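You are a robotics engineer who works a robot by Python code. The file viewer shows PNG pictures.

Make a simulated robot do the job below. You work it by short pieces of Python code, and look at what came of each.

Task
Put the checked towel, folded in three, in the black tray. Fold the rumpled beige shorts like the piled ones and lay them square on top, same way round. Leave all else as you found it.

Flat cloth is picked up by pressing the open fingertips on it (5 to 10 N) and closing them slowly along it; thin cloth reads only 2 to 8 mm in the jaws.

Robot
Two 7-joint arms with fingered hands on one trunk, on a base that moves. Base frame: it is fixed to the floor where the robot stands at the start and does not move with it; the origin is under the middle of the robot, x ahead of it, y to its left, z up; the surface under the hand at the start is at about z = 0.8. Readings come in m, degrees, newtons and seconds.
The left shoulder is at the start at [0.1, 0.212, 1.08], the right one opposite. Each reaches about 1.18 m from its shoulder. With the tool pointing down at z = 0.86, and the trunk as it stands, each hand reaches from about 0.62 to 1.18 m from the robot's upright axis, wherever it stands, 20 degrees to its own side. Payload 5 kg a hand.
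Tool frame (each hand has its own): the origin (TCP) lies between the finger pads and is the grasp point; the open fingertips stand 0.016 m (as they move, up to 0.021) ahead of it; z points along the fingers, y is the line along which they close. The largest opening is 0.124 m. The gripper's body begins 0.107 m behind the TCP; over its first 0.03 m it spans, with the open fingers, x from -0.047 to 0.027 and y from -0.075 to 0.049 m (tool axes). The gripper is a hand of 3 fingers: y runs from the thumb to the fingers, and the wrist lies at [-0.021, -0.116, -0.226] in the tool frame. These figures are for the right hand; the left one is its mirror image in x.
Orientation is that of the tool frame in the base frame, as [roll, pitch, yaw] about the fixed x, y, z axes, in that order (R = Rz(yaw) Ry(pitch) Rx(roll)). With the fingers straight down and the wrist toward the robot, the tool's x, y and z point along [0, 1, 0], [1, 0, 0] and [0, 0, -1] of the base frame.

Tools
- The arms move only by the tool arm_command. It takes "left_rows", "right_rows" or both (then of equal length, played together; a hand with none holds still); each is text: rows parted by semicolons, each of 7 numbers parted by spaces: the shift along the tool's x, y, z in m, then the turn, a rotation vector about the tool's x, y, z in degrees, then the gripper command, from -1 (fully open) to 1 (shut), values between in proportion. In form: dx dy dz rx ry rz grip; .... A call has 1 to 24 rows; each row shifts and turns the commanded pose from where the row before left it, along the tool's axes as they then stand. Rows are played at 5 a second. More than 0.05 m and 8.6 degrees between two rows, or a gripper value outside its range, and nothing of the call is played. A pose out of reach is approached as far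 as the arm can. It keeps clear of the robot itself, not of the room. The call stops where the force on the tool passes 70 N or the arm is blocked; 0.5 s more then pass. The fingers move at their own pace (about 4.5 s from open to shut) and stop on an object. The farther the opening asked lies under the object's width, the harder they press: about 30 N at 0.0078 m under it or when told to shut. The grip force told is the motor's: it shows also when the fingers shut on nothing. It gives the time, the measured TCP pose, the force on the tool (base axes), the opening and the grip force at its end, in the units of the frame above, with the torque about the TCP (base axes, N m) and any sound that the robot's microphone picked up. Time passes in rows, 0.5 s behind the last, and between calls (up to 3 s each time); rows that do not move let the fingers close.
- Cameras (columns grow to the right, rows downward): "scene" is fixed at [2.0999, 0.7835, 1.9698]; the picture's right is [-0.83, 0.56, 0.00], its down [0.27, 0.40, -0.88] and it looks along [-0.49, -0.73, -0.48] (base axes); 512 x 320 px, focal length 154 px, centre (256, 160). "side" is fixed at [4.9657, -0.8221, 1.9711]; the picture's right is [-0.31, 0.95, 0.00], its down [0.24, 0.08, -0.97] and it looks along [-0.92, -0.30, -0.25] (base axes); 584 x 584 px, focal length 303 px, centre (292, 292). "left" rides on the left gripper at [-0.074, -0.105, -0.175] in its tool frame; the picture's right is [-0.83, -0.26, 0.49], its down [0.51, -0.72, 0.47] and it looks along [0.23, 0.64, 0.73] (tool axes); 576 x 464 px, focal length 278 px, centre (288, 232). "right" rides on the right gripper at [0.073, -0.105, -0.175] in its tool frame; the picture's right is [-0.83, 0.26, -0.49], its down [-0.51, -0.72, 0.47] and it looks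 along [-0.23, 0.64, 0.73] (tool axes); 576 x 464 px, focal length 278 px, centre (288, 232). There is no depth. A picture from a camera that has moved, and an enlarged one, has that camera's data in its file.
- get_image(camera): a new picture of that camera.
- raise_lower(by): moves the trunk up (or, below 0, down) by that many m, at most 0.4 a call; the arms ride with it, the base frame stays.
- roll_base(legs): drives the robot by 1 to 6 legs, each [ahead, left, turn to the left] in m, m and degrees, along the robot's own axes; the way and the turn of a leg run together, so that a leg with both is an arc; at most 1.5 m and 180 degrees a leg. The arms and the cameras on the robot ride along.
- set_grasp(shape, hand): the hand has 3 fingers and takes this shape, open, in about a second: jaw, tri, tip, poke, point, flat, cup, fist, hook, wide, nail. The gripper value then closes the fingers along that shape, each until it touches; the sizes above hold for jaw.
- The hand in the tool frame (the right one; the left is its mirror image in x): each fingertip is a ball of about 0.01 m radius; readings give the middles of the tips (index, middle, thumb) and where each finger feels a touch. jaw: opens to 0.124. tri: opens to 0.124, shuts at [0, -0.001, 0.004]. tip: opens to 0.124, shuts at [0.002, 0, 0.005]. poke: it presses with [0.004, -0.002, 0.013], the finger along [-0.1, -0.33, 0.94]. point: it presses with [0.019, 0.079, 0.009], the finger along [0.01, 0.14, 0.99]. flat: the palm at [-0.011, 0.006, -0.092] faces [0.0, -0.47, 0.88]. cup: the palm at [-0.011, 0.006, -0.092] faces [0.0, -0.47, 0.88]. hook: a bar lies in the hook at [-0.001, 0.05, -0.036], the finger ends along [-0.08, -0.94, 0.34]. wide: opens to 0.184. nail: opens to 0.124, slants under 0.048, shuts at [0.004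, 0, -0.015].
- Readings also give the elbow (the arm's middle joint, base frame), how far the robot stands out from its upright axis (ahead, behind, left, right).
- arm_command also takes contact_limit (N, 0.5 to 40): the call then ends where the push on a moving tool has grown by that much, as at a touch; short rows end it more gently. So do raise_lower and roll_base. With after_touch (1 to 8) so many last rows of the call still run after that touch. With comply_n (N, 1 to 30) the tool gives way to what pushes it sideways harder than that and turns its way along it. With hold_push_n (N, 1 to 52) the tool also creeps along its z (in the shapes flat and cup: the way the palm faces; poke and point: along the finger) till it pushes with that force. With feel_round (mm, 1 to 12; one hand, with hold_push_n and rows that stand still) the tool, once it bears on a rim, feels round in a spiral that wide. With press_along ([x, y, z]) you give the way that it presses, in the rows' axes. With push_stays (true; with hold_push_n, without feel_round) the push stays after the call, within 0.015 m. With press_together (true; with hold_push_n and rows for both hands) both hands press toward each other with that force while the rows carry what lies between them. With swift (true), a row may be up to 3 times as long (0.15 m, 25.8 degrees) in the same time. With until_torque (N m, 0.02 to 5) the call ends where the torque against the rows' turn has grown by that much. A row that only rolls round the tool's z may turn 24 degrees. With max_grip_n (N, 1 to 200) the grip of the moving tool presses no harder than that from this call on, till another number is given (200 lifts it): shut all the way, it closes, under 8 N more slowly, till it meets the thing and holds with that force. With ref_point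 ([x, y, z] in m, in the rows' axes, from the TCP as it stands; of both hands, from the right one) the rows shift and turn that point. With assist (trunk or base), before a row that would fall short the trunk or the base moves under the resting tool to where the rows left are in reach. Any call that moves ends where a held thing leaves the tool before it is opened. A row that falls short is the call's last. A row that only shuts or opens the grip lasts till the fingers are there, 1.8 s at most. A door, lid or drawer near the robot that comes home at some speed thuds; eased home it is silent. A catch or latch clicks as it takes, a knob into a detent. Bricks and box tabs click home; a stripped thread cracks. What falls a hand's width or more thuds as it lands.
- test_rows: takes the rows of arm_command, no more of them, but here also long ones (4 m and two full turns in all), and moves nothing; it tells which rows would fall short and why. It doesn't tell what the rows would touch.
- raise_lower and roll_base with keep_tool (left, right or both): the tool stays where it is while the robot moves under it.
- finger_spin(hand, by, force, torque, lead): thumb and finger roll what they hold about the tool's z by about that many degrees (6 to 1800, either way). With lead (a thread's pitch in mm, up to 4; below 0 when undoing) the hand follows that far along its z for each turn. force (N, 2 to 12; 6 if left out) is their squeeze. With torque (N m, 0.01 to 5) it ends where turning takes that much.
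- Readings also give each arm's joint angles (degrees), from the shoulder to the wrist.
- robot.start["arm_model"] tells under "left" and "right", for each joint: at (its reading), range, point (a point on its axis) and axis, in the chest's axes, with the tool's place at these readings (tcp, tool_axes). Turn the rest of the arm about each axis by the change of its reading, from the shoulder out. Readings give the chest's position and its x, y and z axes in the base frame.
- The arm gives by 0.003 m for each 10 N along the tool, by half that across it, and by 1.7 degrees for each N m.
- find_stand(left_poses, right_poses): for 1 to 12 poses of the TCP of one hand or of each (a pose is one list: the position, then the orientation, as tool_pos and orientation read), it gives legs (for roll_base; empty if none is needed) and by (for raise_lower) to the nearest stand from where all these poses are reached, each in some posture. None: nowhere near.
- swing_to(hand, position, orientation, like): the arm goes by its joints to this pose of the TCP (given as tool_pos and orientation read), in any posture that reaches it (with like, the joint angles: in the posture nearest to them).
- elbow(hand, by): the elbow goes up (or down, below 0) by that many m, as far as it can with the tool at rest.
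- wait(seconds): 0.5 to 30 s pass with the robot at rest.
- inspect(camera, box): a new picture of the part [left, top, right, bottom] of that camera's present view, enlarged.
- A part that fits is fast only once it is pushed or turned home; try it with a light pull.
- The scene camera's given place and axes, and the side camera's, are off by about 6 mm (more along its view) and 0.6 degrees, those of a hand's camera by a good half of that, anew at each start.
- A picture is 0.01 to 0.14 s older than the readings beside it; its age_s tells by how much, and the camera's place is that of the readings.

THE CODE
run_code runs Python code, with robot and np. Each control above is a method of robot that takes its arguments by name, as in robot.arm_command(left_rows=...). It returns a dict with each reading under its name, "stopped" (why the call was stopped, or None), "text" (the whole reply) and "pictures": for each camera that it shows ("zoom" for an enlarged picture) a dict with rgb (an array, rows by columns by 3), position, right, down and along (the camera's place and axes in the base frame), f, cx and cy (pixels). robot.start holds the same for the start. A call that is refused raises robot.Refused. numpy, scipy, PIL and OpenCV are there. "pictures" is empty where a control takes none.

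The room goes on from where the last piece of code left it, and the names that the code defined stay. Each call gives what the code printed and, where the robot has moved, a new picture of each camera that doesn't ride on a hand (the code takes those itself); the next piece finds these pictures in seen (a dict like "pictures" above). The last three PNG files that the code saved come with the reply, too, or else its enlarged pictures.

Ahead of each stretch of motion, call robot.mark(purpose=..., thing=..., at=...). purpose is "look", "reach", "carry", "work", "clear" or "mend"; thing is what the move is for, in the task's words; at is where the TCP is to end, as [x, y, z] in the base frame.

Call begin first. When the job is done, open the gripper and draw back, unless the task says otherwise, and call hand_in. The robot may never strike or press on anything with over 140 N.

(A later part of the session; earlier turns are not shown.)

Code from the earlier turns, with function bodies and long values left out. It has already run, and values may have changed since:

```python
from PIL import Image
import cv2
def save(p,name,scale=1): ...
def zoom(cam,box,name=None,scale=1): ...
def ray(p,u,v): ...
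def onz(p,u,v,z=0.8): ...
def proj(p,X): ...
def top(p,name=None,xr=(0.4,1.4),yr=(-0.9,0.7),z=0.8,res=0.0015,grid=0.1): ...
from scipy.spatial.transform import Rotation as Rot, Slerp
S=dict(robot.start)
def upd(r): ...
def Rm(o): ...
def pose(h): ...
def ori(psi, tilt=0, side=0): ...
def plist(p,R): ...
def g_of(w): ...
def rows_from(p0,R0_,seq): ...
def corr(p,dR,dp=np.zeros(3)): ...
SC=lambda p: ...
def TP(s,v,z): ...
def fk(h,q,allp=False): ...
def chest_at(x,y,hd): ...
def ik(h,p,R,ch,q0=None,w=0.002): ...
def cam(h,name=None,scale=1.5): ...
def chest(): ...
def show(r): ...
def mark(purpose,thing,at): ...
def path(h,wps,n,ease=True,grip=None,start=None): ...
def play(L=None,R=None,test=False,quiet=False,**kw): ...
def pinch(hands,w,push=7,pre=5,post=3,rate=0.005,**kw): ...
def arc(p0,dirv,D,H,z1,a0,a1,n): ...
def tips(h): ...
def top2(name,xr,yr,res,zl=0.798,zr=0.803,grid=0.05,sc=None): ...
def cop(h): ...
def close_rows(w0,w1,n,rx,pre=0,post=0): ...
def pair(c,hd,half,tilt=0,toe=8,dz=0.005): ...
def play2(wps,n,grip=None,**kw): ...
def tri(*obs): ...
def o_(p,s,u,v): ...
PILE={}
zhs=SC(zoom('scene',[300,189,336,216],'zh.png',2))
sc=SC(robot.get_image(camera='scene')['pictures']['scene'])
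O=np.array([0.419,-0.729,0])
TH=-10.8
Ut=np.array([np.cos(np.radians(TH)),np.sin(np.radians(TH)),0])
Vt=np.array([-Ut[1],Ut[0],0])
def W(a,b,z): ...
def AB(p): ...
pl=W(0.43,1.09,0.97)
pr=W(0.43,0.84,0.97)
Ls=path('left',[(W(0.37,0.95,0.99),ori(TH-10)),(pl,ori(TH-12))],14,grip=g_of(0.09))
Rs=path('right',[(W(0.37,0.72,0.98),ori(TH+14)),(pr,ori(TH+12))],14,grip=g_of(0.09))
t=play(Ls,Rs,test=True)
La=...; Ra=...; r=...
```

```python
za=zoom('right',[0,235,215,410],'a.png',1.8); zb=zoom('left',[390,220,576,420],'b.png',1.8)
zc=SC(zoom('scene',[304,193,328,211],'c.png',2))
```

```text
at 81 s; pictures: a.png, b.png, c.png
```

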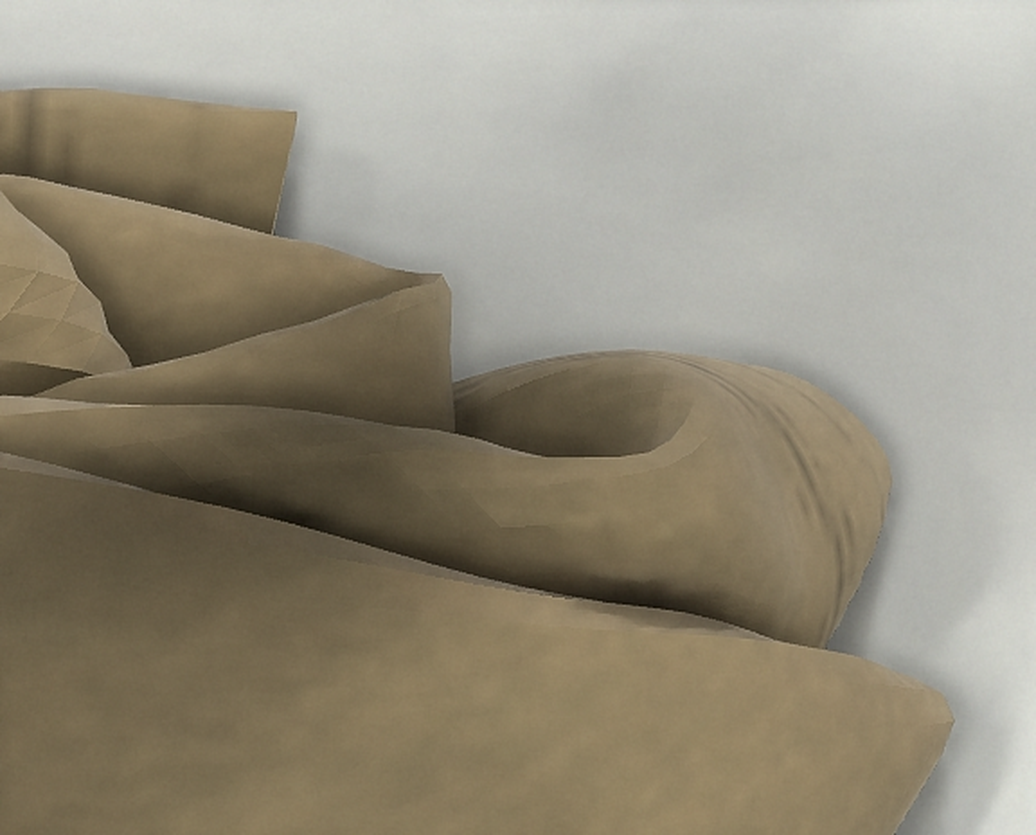

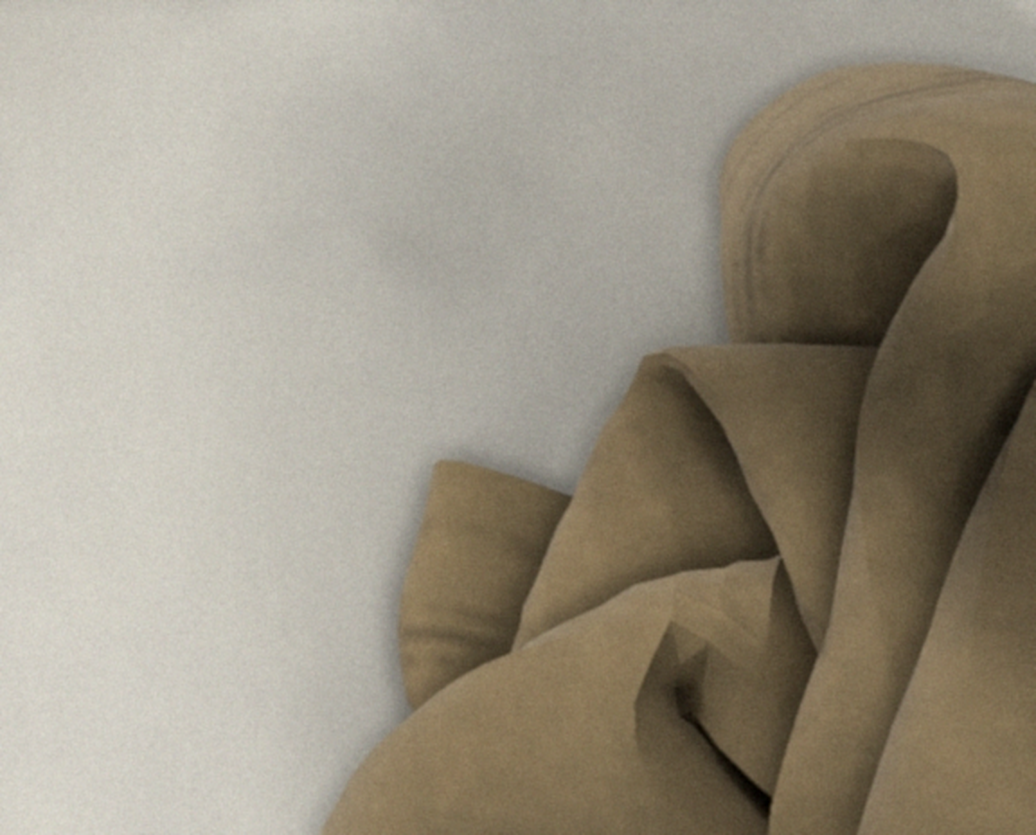

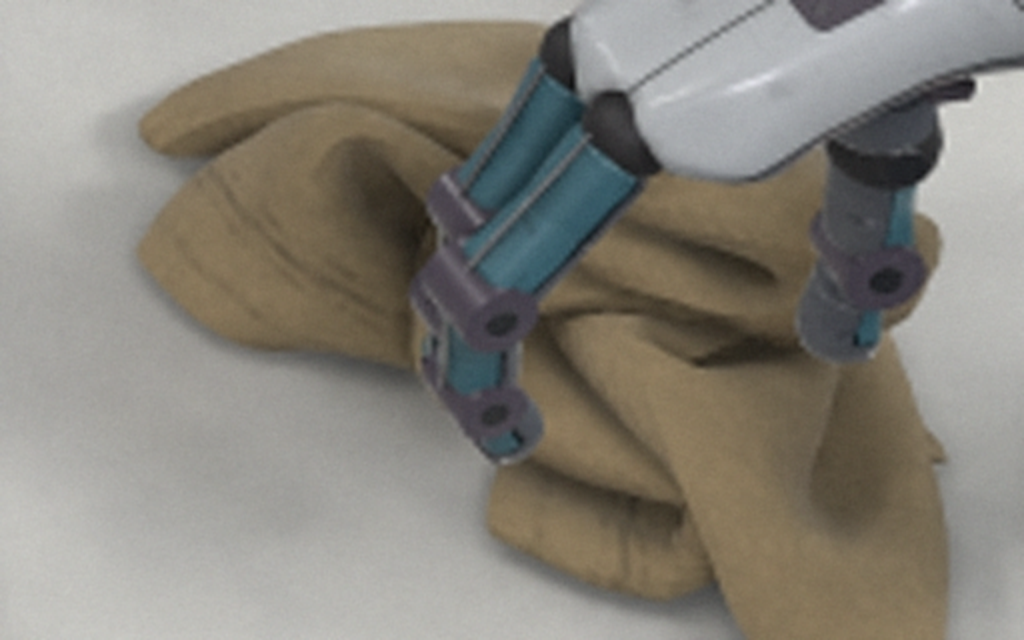

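```python
P={'corner':[o_(za,1.8,297,112),o_(zb,1.8,440,462),o_(zhs,2,447,460)],
'seam':[o_(za,1.8,30,90),o_(zb,1.8,398,632)],
'peak':[o_(za,1.8,443,275),o_(zb,1.8,652,354)],
'tipmid':[o_(za,1.8,133,367),o_(zb,1.8,780,557)],
}
for k,o in P.items():
    X,e=tri(*o); print(k,X,AB(X),round(e,4))
def topT(p,ar,br,z,res=0.0005,grid=0.05,marks=True):
    A=np.arange(ar[1],ar[0],-res); B=np.arange(br[1],br[0],-res); Bm,Am=np.meshgrid(B,A)
    P=O+Am[...,None]*Ut+Bm[...,None]*Vt+np.array([0,0,z])
    uv=proj(p,P).astype(np.float32); w=(P-np.array(p['position']))@np.array(p['along']); uv[w<0.01]=-10
    im=cv2.remap(np.asarray(p['rgb']).astype(np.uint8),uv[...,0]-0.5,uv[...,1]-0.5,cv2.INTER_CUBIC); ov=im.copy()
    for x in np.arange(np.ceil(ar[0]/grid)*grid,ar[1],grid):
        r=int(round((ar[1]-x)/res)); cv2.line(ov,(0,r),(im.shape[1],r),(0,120,255),1)
        for I in(im,ov): cv2.putText(I,'%.2f'%x,(2,r-2),0,0.4,(0,0,255),1)
    for y in np.arange(np.ceil(br[0]/grid)*grid,br[1],grid):
        c=int(round((br[1]-y)/res)); cv2.line(ov,(c,0),(c,im.shape[0]),(0,120,255),1)
        for I in(im,ov): cv2.putText(I,'%.2f'%y,(c+2,12),0,0.4,(0,0,255),1)
    im=cv2.addWeighted(im,0.7,ov,0.3,0)
    if marks:
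        for h in('left','right'):
            for t in tips(h):
                a,b,_=AB(t); cv2.circle(im,(int((br[1]-b)/res),int((ar[1]-a)/res)),4,(0,255,0),1)
    return im
def sv(ims,name): Image.fromarray(np.hstack(ims)).save(name)
sv([topT(La,(0.2,0.48),(0.8,1.15),0.815),topT(Ra,(0.2,0.48),(0.8,1.15),0.82)],'cmp.png')
```

```text
corner [0.989 0.2   0.808] [0.385 1.019 0.808] 0.0036
seam [0.969 0.239 0.812] [0.359 1.054 0.812] 0.001
peak [0.966 0.154 0.831] [0.372 0.97  0.831] 0.0027
tipmid [0.928 0.178 0.848] [0.33  0.987 0.848] 0.0029
at 81 s; pictures: cmp.png
```

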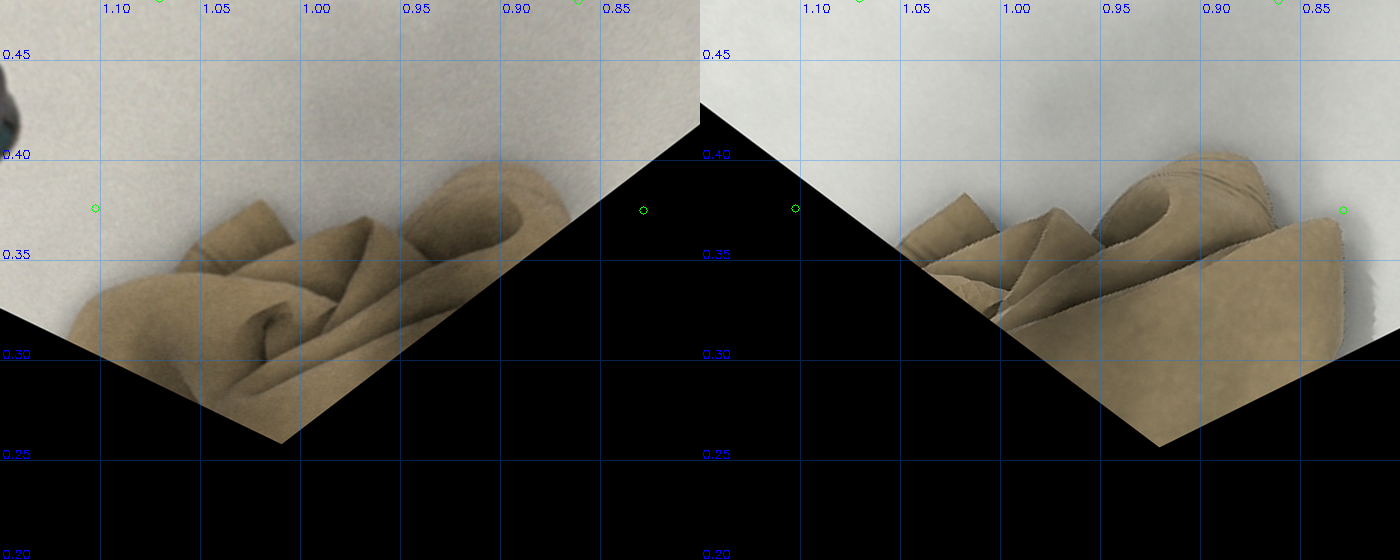

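```python
pr=W(0.392,0.915,0.823)
mark('reach','beige shorts',pr)
Rs=path('right',[(W(0.397,0.905,0.90),ori(TH-2,1)),(W(0.393,0.915,0.858),ori(TH-5,1))],8,grip=g_of(0.06))
r=play(None,Rs)
Ra=cam('right','r.png'); La=cam('left','l.png')
```

```text
t 82.7 stopped: None
left [1.046 0.261 0.97 ] [180.0, 0.0, 67.4] F [0.1, -0.2, 0.2] open 0.0911 gf 0.0 q [126.5, 39.3, -75.6, 78.0, 70.5, -70.8, 27.2] el [0.6392, 0.6259, 1.0901]
right [0.978 0.096 0.858] [178.5, 0.0, 73.9] F [0.1, 0.0, 0.5] open 0.0598 gf 0.1 q [121.6, 21.0, -82.8, 82.9, 49.2, -79.7, 68.5] el [0.5491, -0.21, 1.046]
  | right joints allow a turn about the tool's z of: [80.0, -130.0]
at 83 s; pictures: scene, side, r.png, l.png
```

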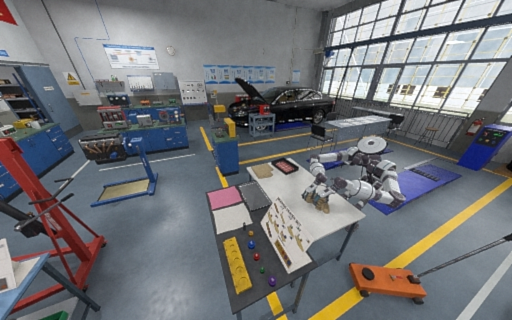

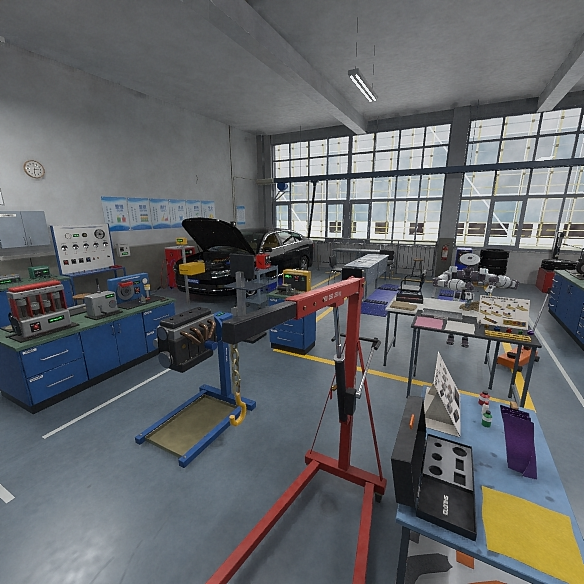

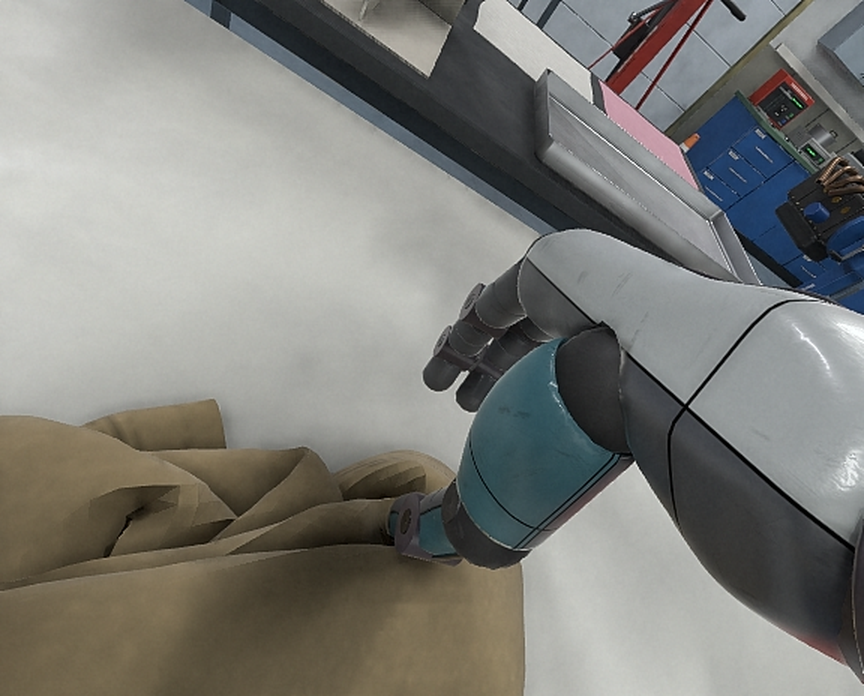

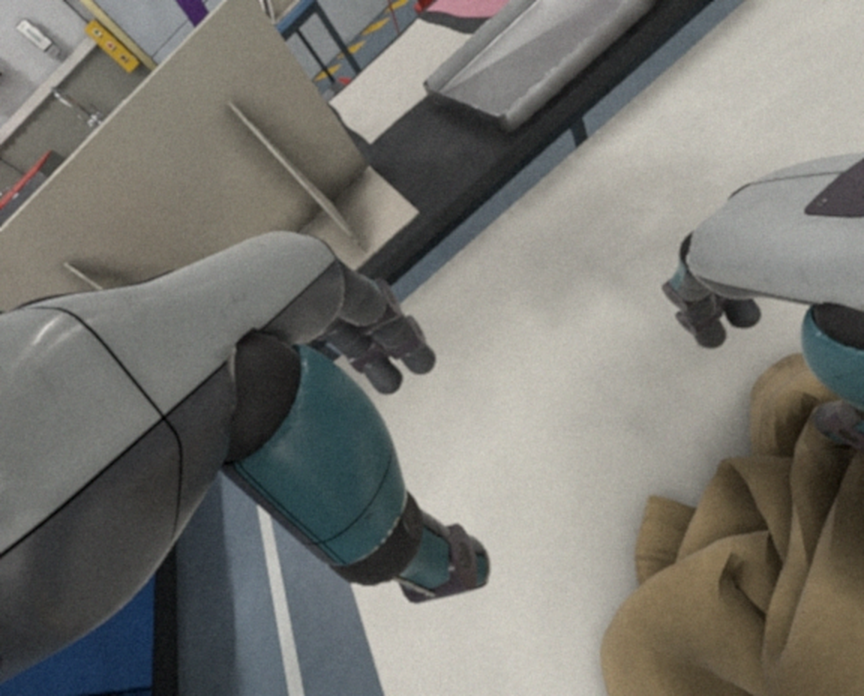

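```python
Rs=path('right',[(W(0.407,0.916,0.845),ori(TH-5,1)),(W(0.406,0.916,0.826),ori(TH-5,1))],5)
r=play(None,Rs,contact_limit=6)
p0,R0_=pose('right')
seq=[(p0,R0_,g_of(0.06))]*2+[(p0-Ut*0.014*(i+1)/8,R0_,g_of(0.06*(1-(i+1)/8))) for i in range(8)]+[(p0-Ut*0.014,R0_,1)]*3
r=play(None,seq,hold_push_n=5)
print(S['right_fingertips'])
Ra=cam('right','r.png'); zoom('scene',[300,185,340,215],'z.png',2);
```

```text
t 85.3 stopped: stopped in row 5 (right hand): the force on the tool changed by as much as was asked; the commanded pose now lies on the row's line, as far along as the tool got
left [1.046 0.261 0.97 ] [180.0, 0.0, 67.4] F [0.2, 0.1, -0.1] open 0.0911 gf 0.0 q [126.5, 39.3, -75.6, 78.0, 70.5, -70.8, 27.2] el [0.6392, 0.6259, 1.0901]
right [0.989 0.095 0.83 ] [179.6, -0.2, 74.0] F [0.3, -0.4, 4.3] open 0.0595 gf 0.1 q [120.2, 19.9, -83.4, 79.6, 49.3, -77.4, 67.5] el [0.5518, -0.2009, 1.0338]
  | right joints allow a turn about the tool's z of: [80.0, -120.0]
  | stopped in row 5 (right hand): the force on the tool changed by as much as was asked; the commanded pose now lies on the row's line, as far along as the tool got
t 88.4 stopped: None
left [1.046 0.261 0.97 ] [179.9, 0.0, 67.4] F [0.0, 0.1, -0.2] open 0.0911 gf 0.0 q [126.5, 39.3, -75.6, 78.0, 70.5, -70.8, 27.2] el [0.6392, 0.6259, 1.0901]
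right [0.976 0.097 0.829] [179.3, -0.3, 74.1] F [0.9, 0.0, 5.7] open 0.0 gf 23.5 q [119.8, 20.9, -83.3, 82.5, 48.5, -78.4, 69.0] el [0.5479, -0.209, 1.0313]
  | left_mean force: [0.06, 0.05, -0.09]
  | right_mean force: [-0.57, 0.51, 5.16]
  | right joints allow a turn about the tool's z of: [90.0, -130.0]
[[0.008, 0.005, 0.0059], [-0.0163, 0.0063, 0.0066], [-0.0002, -0.0169, 0.005]]
at 88 s; pictures: scene, side, r.png, z.png
```

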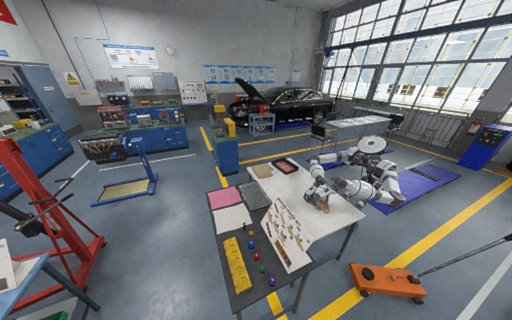

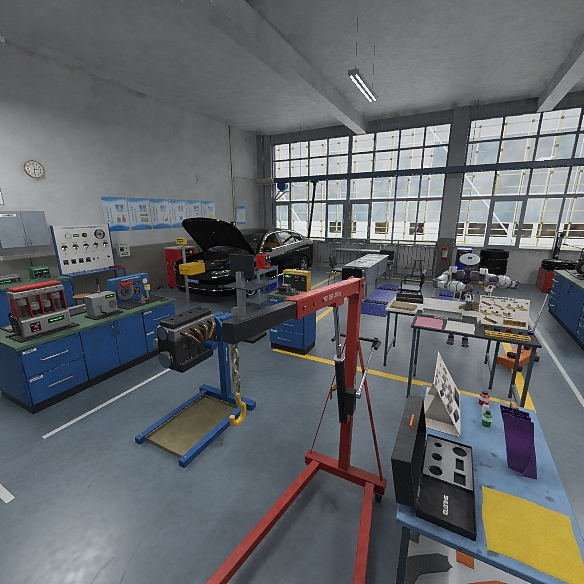

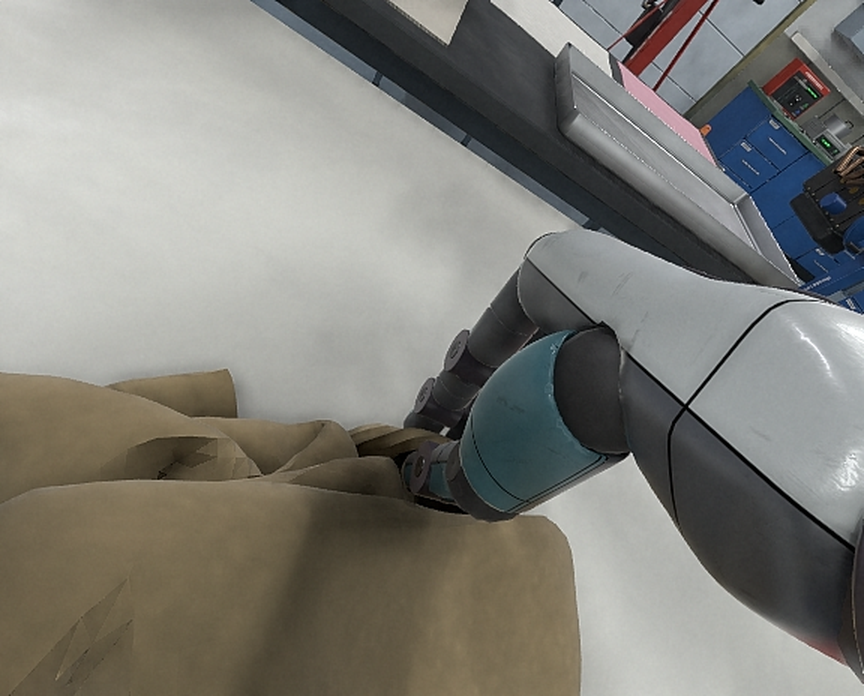

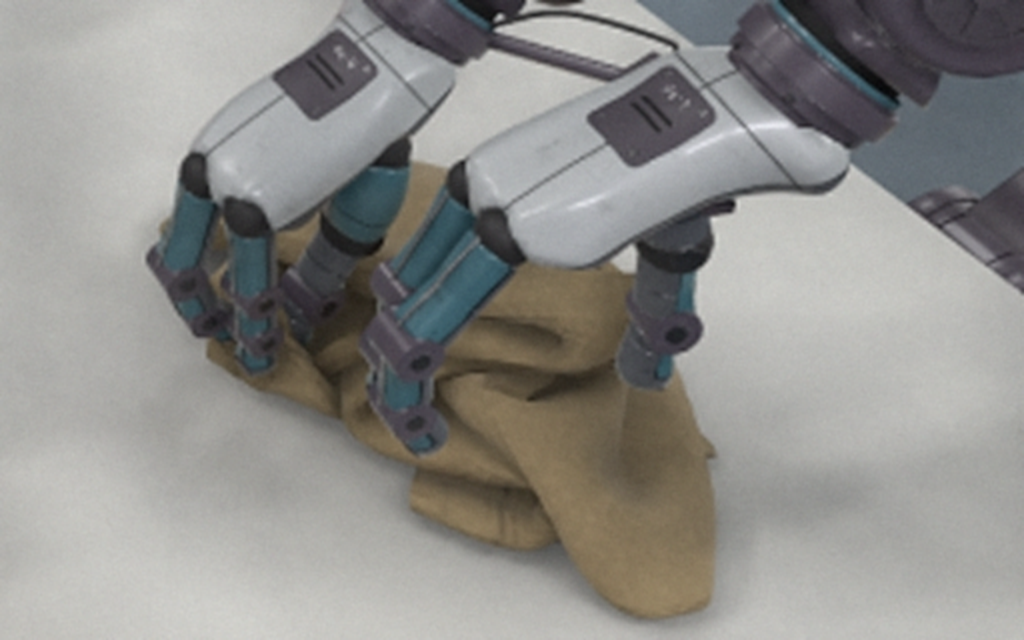

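```python
pr=W(0.34,0.84,1.36); pl=W(0.24,1.2,1.10)
for h,p,R in(('right',pr,ori(TH+10,30)),('left',pl,ori(TH-45,45))):
    q,e,er,mg,el=ik(h,p,R,chest()); print(h,q.round(0),round(e,4),round(mg),el)
mark('work','beige shorts',pr)
Rs=path('right',[(W(0.395,0.91,0.93),ori(TH-3,3)),(W(0.36,0.87,1.15),ori(TH+5,18)),(pr,ori(TH+10,30))],24)
Ls=path('left',[(W(0.36,1.19,1.02),ori(TH-25,15)),(pl,ori(TH-45,45))],24)
t=play(Ls,Rs,test=True)
def views(sbox=[275,125,375,225],dbox=[440,235,520,315]):
    a=SC(zoom('scene',sbox,'z.png',2)); b=zoom('side',dbox,'s.png',1.5); return a,b
if 'short' not in t:
    r=play(Ls,Rs)
    La=cam('left','l.png'); zA,zB=views()
```

```text
right [139.  26. -54.  89.  50. -86.  41.] 0.0 29 [ 0.507 -0.252  1.198]
left [ 77.  64. -14. 108. 104. -45. -22.] 0.0 36 [0.445 0.815 0.939]
every row is in reach
t 93.7 stopped: None
left [0.88  0.405 1.1  ] [135.1, -0.1, 34.3] F [-0.3, 0.9, 1.2] open 0.0911 gf 0.1 q [103.0, 77.7, -50.8, 108.1, 124.5, -29.7, -32.9] el [0.4129, 0.8569, 1.0499]
right [0.909 0.034 1.358] [150.0, 0.5, 89.4] F [0.0, 0.1, -2.5] open 0.0 gf 29.9 q [147.2, 30.6, -66.6, 89.0, 57.5, -78.9, 46.4] el [0.4731, -0.274, 1.2449]
  | left joints allow a turn about the tool's z of: [160.0, -10.0]
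  | right joints allow a turn about the tool's z of: [110.0, -130.0]
at 95 s; pictures: scene, side, l.png, z.png, s.png
```

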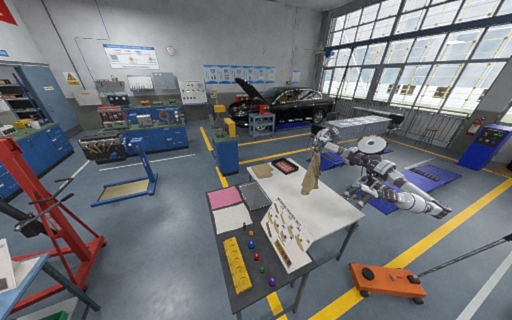

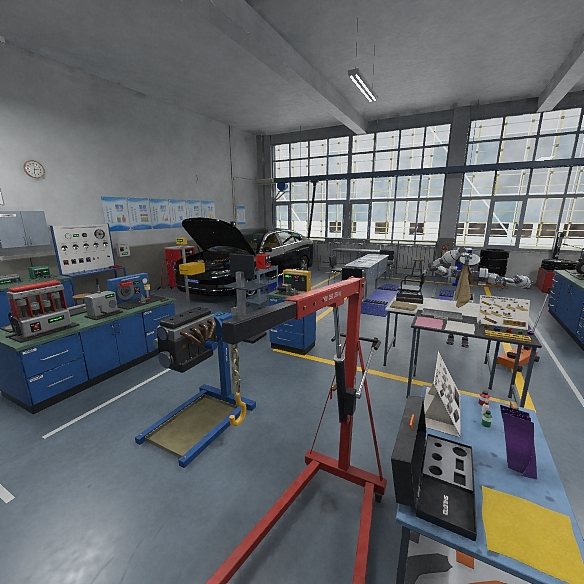

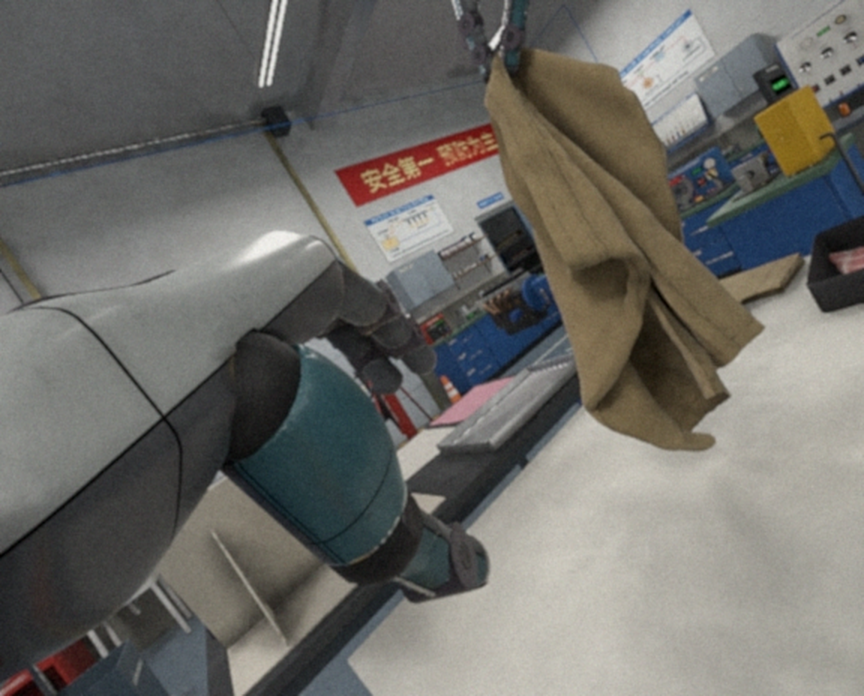

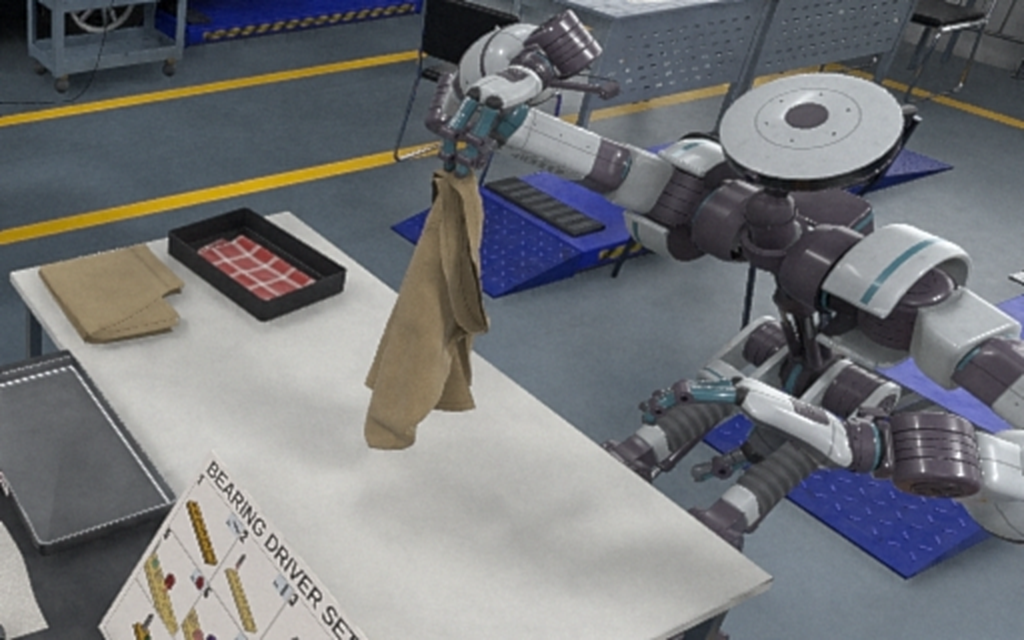

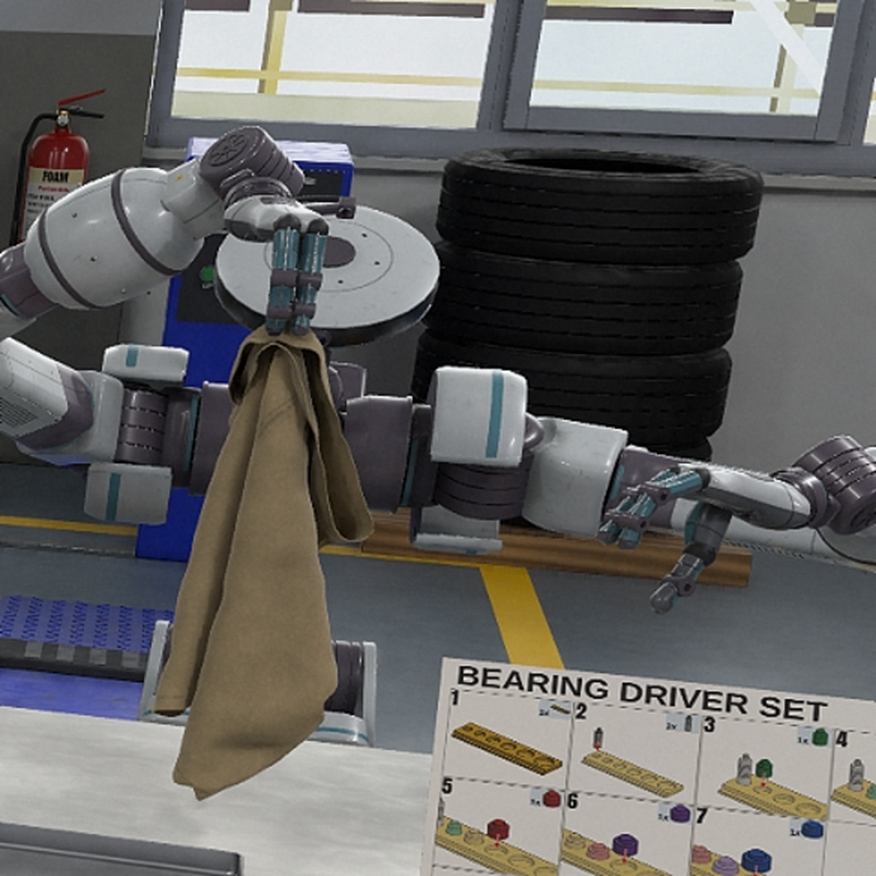

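```python
z1=zoom('left',[290,10,530,310],'a.png',2.2)
z2=SC(zoom('scene',[298,146,334,178],'b.png',2.5))
z3=zoom('side',[452,260,482,290],'c.png',1.7)
```

```text
at 100 s; pictures: a.png, b.png, c.png
```

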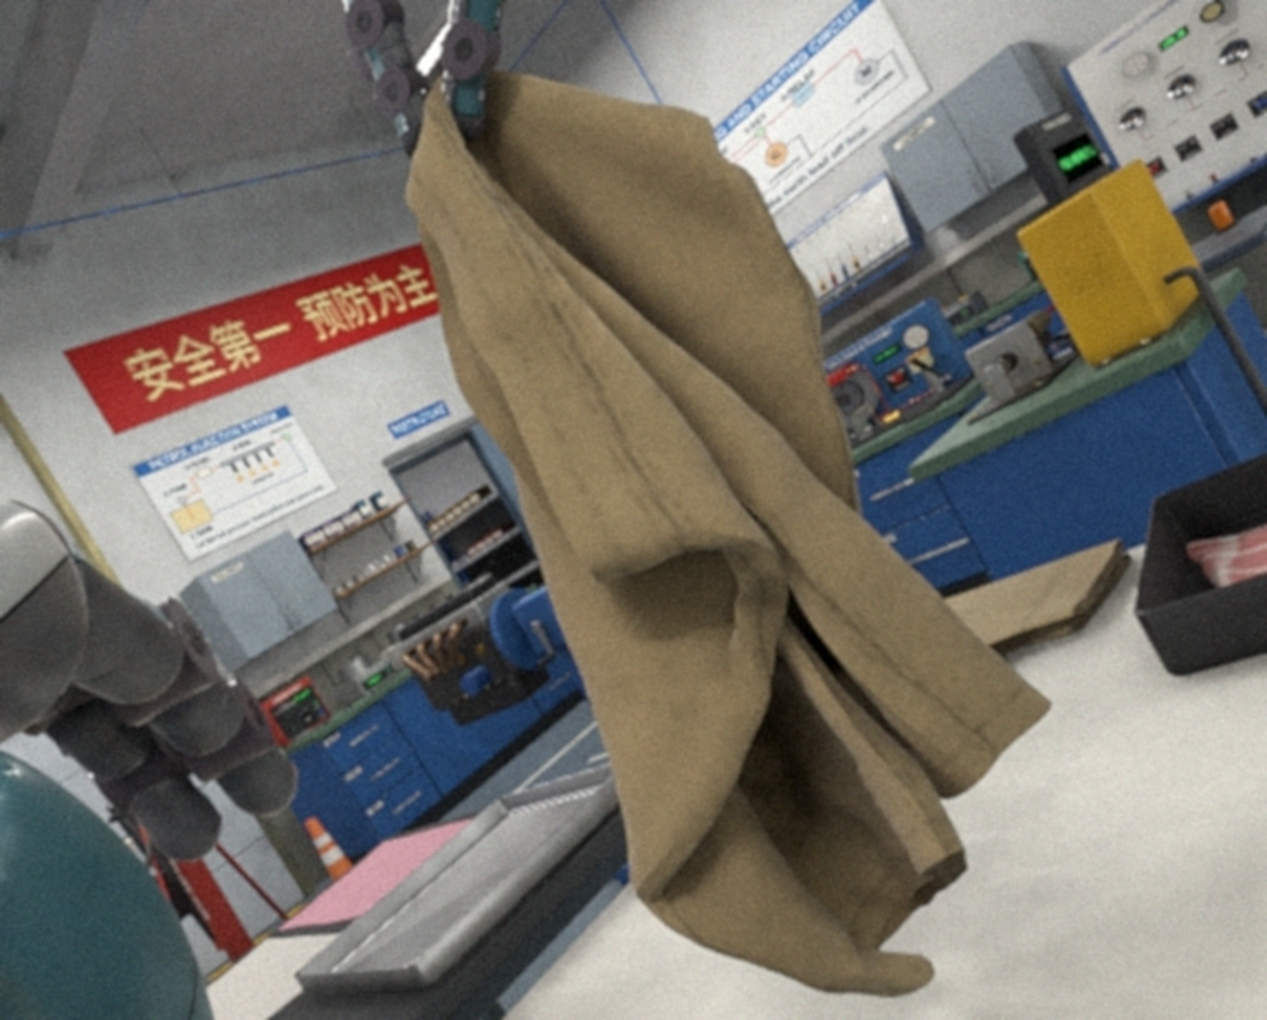

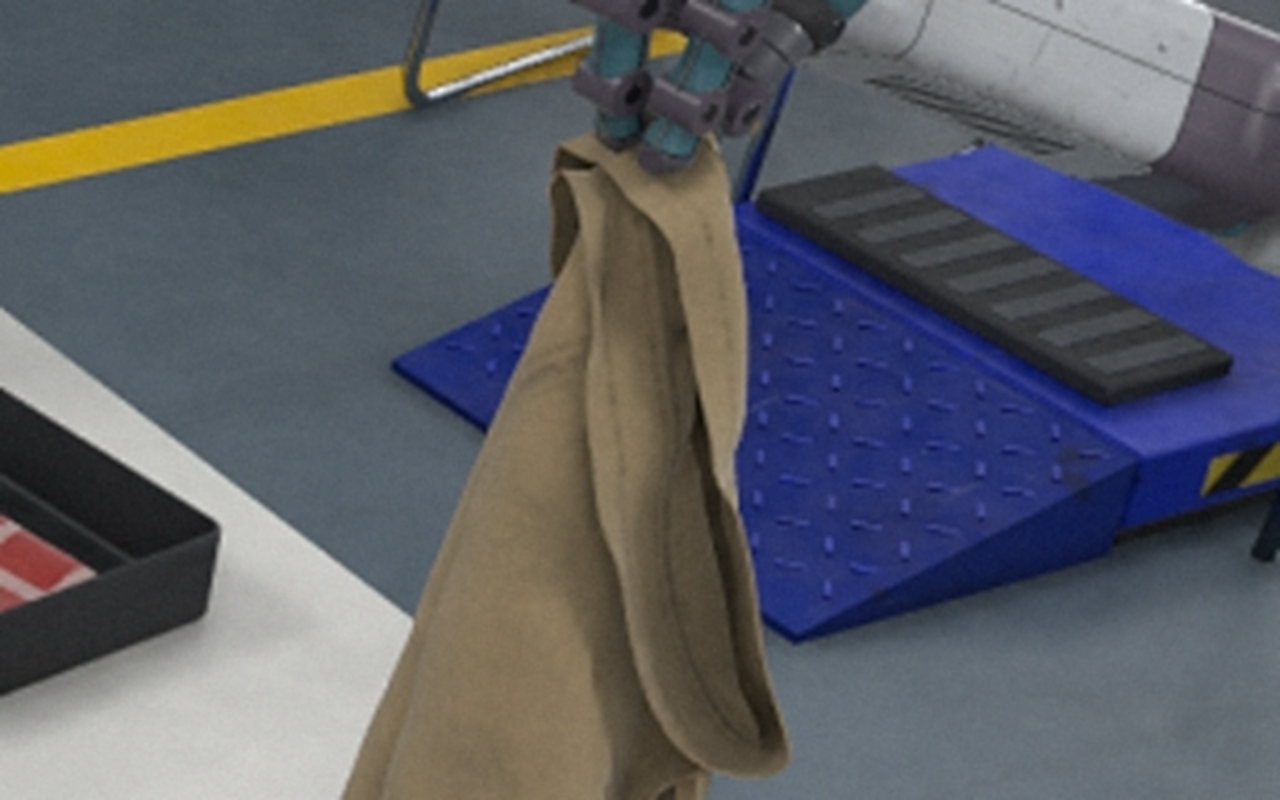

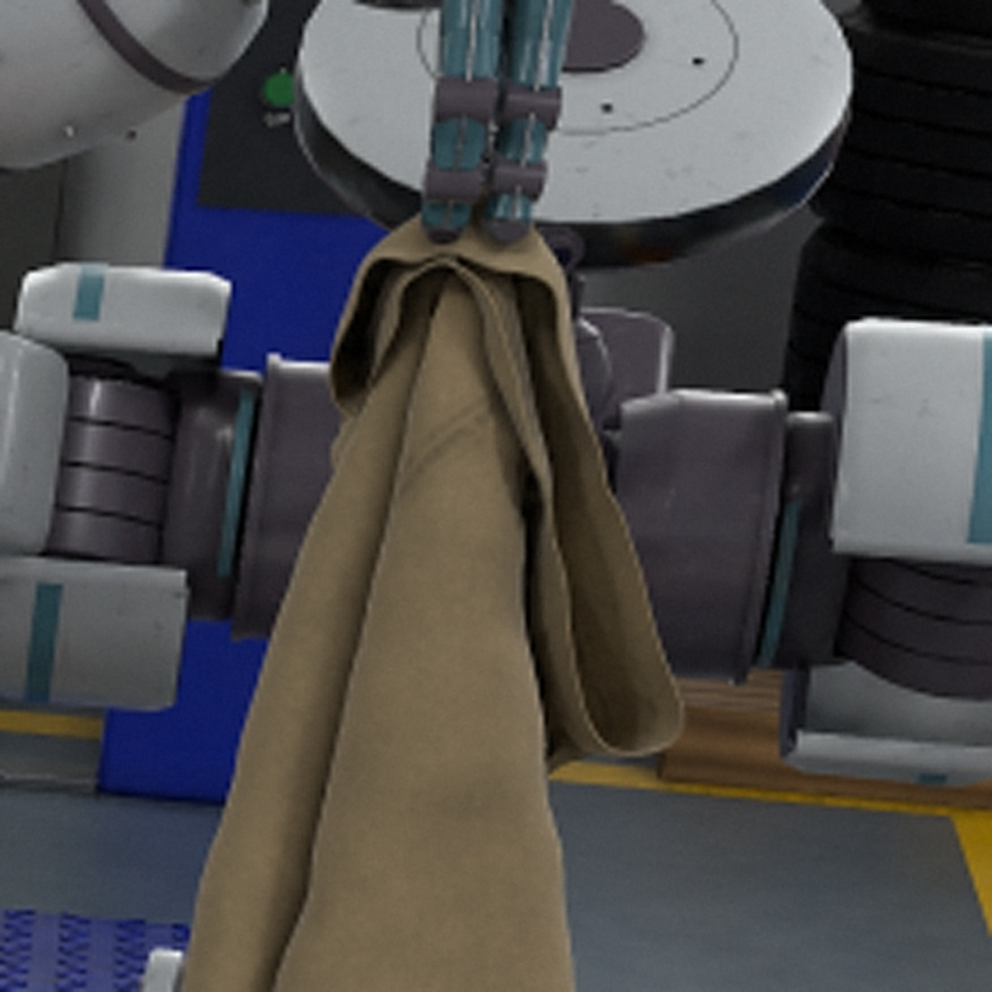

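```python
# side camera correction from the right hand's fingertips
T=tips('right'); print(T, proj(z3,T)*1.7, proj(z2,T)*2.5, proj(z1,T)*2.2)
def fixcam(p,X,uv):
    o,d=ray(p,*uv); t=np.array(X)-o; t/=np.linalg.norm(t); return Rot.from_rotvec(np.cross(d,t))
dRd=fixcam(z3,(T[0]+T[1])/2,np.array([477,216])/1.7); print(dRd.as_rotvec(degrees=True))
SD=lambda p:corr(p,dRd)
z3c=SD(z3)
for nm,o in {'outer':[o_(z3c,1.7,680,730),o_(z2,2.5,787,765),o_(z1,2.2,600,576)],'bottom':[o_(z3c,1.7,625,755),o_(z2,2.5,730,774)],'inner':[o_(z3c,1.7,575,700),o_(z2,2.5,650,705)],'rightloop':[o_(z3c,1.7,340,410),o_(z2,2.5,555,280)],'bodyedge':[o_(z3c,1.7,315,830),o_(z2,2.5,415,660)]}.items():
    X,e=tri(*o); print(nm,X,AB(X),round(e,4))
print(AB(pose('right')[0]))
def oriZY(z,y):
    z=np.array(z,float); z/=np.linalg.norm(z); y=np.array(y,float); y-=z*(y@z); y/=np.linalg.norm(y)
    return Rot.from_matrix(np.array([np.cross(y,z),y,z]).T)
def Dv(a,b,z): return Ut*a+Vt*b+np.array([0,0,z])
for hd in(60,75,90):
    q,e,er,mg,el=ik('right',W(0.34,0.84,1.40),ori(TH+hd,30),chest()); print('R',hd,q.round(0),round(e,4),round(mg),el)
for hd in(-60,-75,-90):
  for dz in(0,-0.5):
    c,s=np.cos(np.radians(hd)),np.sin(np.radians(hd))
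    q,e,er,mg,el=ik('left',W(0.29,0.89,1.16),oriZY(Dv(c,s,dz),Dv(-s,c,0)),chest()); print('L',hd,dz,q.round(0),round(e,4),round(mg),el)
```

```text
[[0.917 0.042 1.355]
 [0.914 0.017 1.356]
 [0.901 0.033 1.347]] [[446.179 235.281]
 [382.768 228.508]
 [414.102 244.617]] [[671.922 138.357]
 [622.253 109.826]
 [676.779 137.098]] [[402.886 111.097]
 [430.862 105.042]
 [443.09   97.049]]
[-0.069 -0.109  0.306]
outer [0.903 0.139 1.123] [0.313 0.944 1.123] 0.0077
bottom [0.914 0.12  1.117] [0.328 0.927 1.117] 0.0022
inner [0.935 0.093 1.143] [0.353 0.904 1.143] 0.0035
rightloop [ 0.893 -0.009  1.264] [0.331 0.796 1.264] 0.0018
bodyedge [ 0.933 -0.009  1.09 ] [0.37  0.804 1.09 ] 0.0112
[0.339 0.841 1.358]
R 60 [137.  22. -38.  64.  92. -79. -14.] 0.0 33 [ 0.526 -0.227  1.19 ]
R 75 [140.  18. -37.  49. 103. -87. -31.] 0.0 28 [ 0.536 -0.196  1.214]
R 90 [ 147.   10.  -35.   25.  109. -100.  -50.] 0.0 15 [ 0.54  -0.131  1.272]
L -60 0 [ 170.   37. -139.  120.  164.   48.   48.] 0.01 0 [0.553 0.634 1.334]
L -60 -0.5 [ 170.   39. -139.  113.  164.   26.   36.] 0.0479 0 [0.548 0.649 1.327]
L -75 0 [ 157.   48. -120.  115.  164.   26.   34.] 0.0 0 [0.563 0.702 1.237]
L -75 -0.5 [125.  47. -67. 112.  60. -51. 111.] 0.0001 32 [0.606 0.685 1.085]
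L -90 0 [ 141.   52. -102.  107.  112.    3.   77.] 0.0 29 [0.577 0.717 1.155]
L -90 -0.5 [125.  48. -69. 104.  85. -42.  83.] 0.0001 40 [0.605 0.688 1.087]
at 100 s; pictures: none, as the robot has not moved
```

```python
def oriH(hd,dz=0):
    c,s=np.cos(np.radians(hd)),np.sin(np.radians(hd)); sg=1 if hd<0 else -1
    return oriZY(Dv(c,s,dz),Dv(-s*sg,c*sg,0))
pr=W(0.35,0.84,1.385); pl=W(0.265,1.03,1.145)
mark('reach','beige shorts',W(0.27,0.87,1.15))
Rs=path('right',[(pr,ori(TH+68,30))],18)
Ls=path('left',[(pl,oriH(-88))],18,grip=g_of(0.07))
t=play(Ls,Rs,test=True)
if 'short' not in t:
    r=play(Ls,Rs)
    La=cam('left','l.png'); z2=SC(zoom('scene',[298,146,342,186],'b.png',2.5)); z3=SD(zoom('side',[450,256,490,296],'c.png',1.7))
```

```text
every row is in reach
t 103.8 stopped: None
left [0.872 0.233 1.145] [-20.6, 89.7, -119.6] F [-0.1, 1.0, 1.3] open 0.0704 gf 0.1 q [116.2, 65.7, -72.0, 108.9, 132.7, -12.9, 47.1] el [0.5021, 0.8, 1.051]
right [0.92  0.031 1.385] [149.6, -0.1, 147.1] F [0.2, -0.3, -2.5] open 0.0 gf 30.2 q [139.9, 23.6, -47.3, 56.9, 106.8, -77.1, -25.5] el [0.5171, -0.233, 1.2079]
  | left joints allow a turn about the tool's z of: [210.0, -150.0]
  | right joints allow a turn about the tool's z of: [150.0, -40.0]
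at 105 s; pictures: scene, side, l.png, b.png, c.png
```

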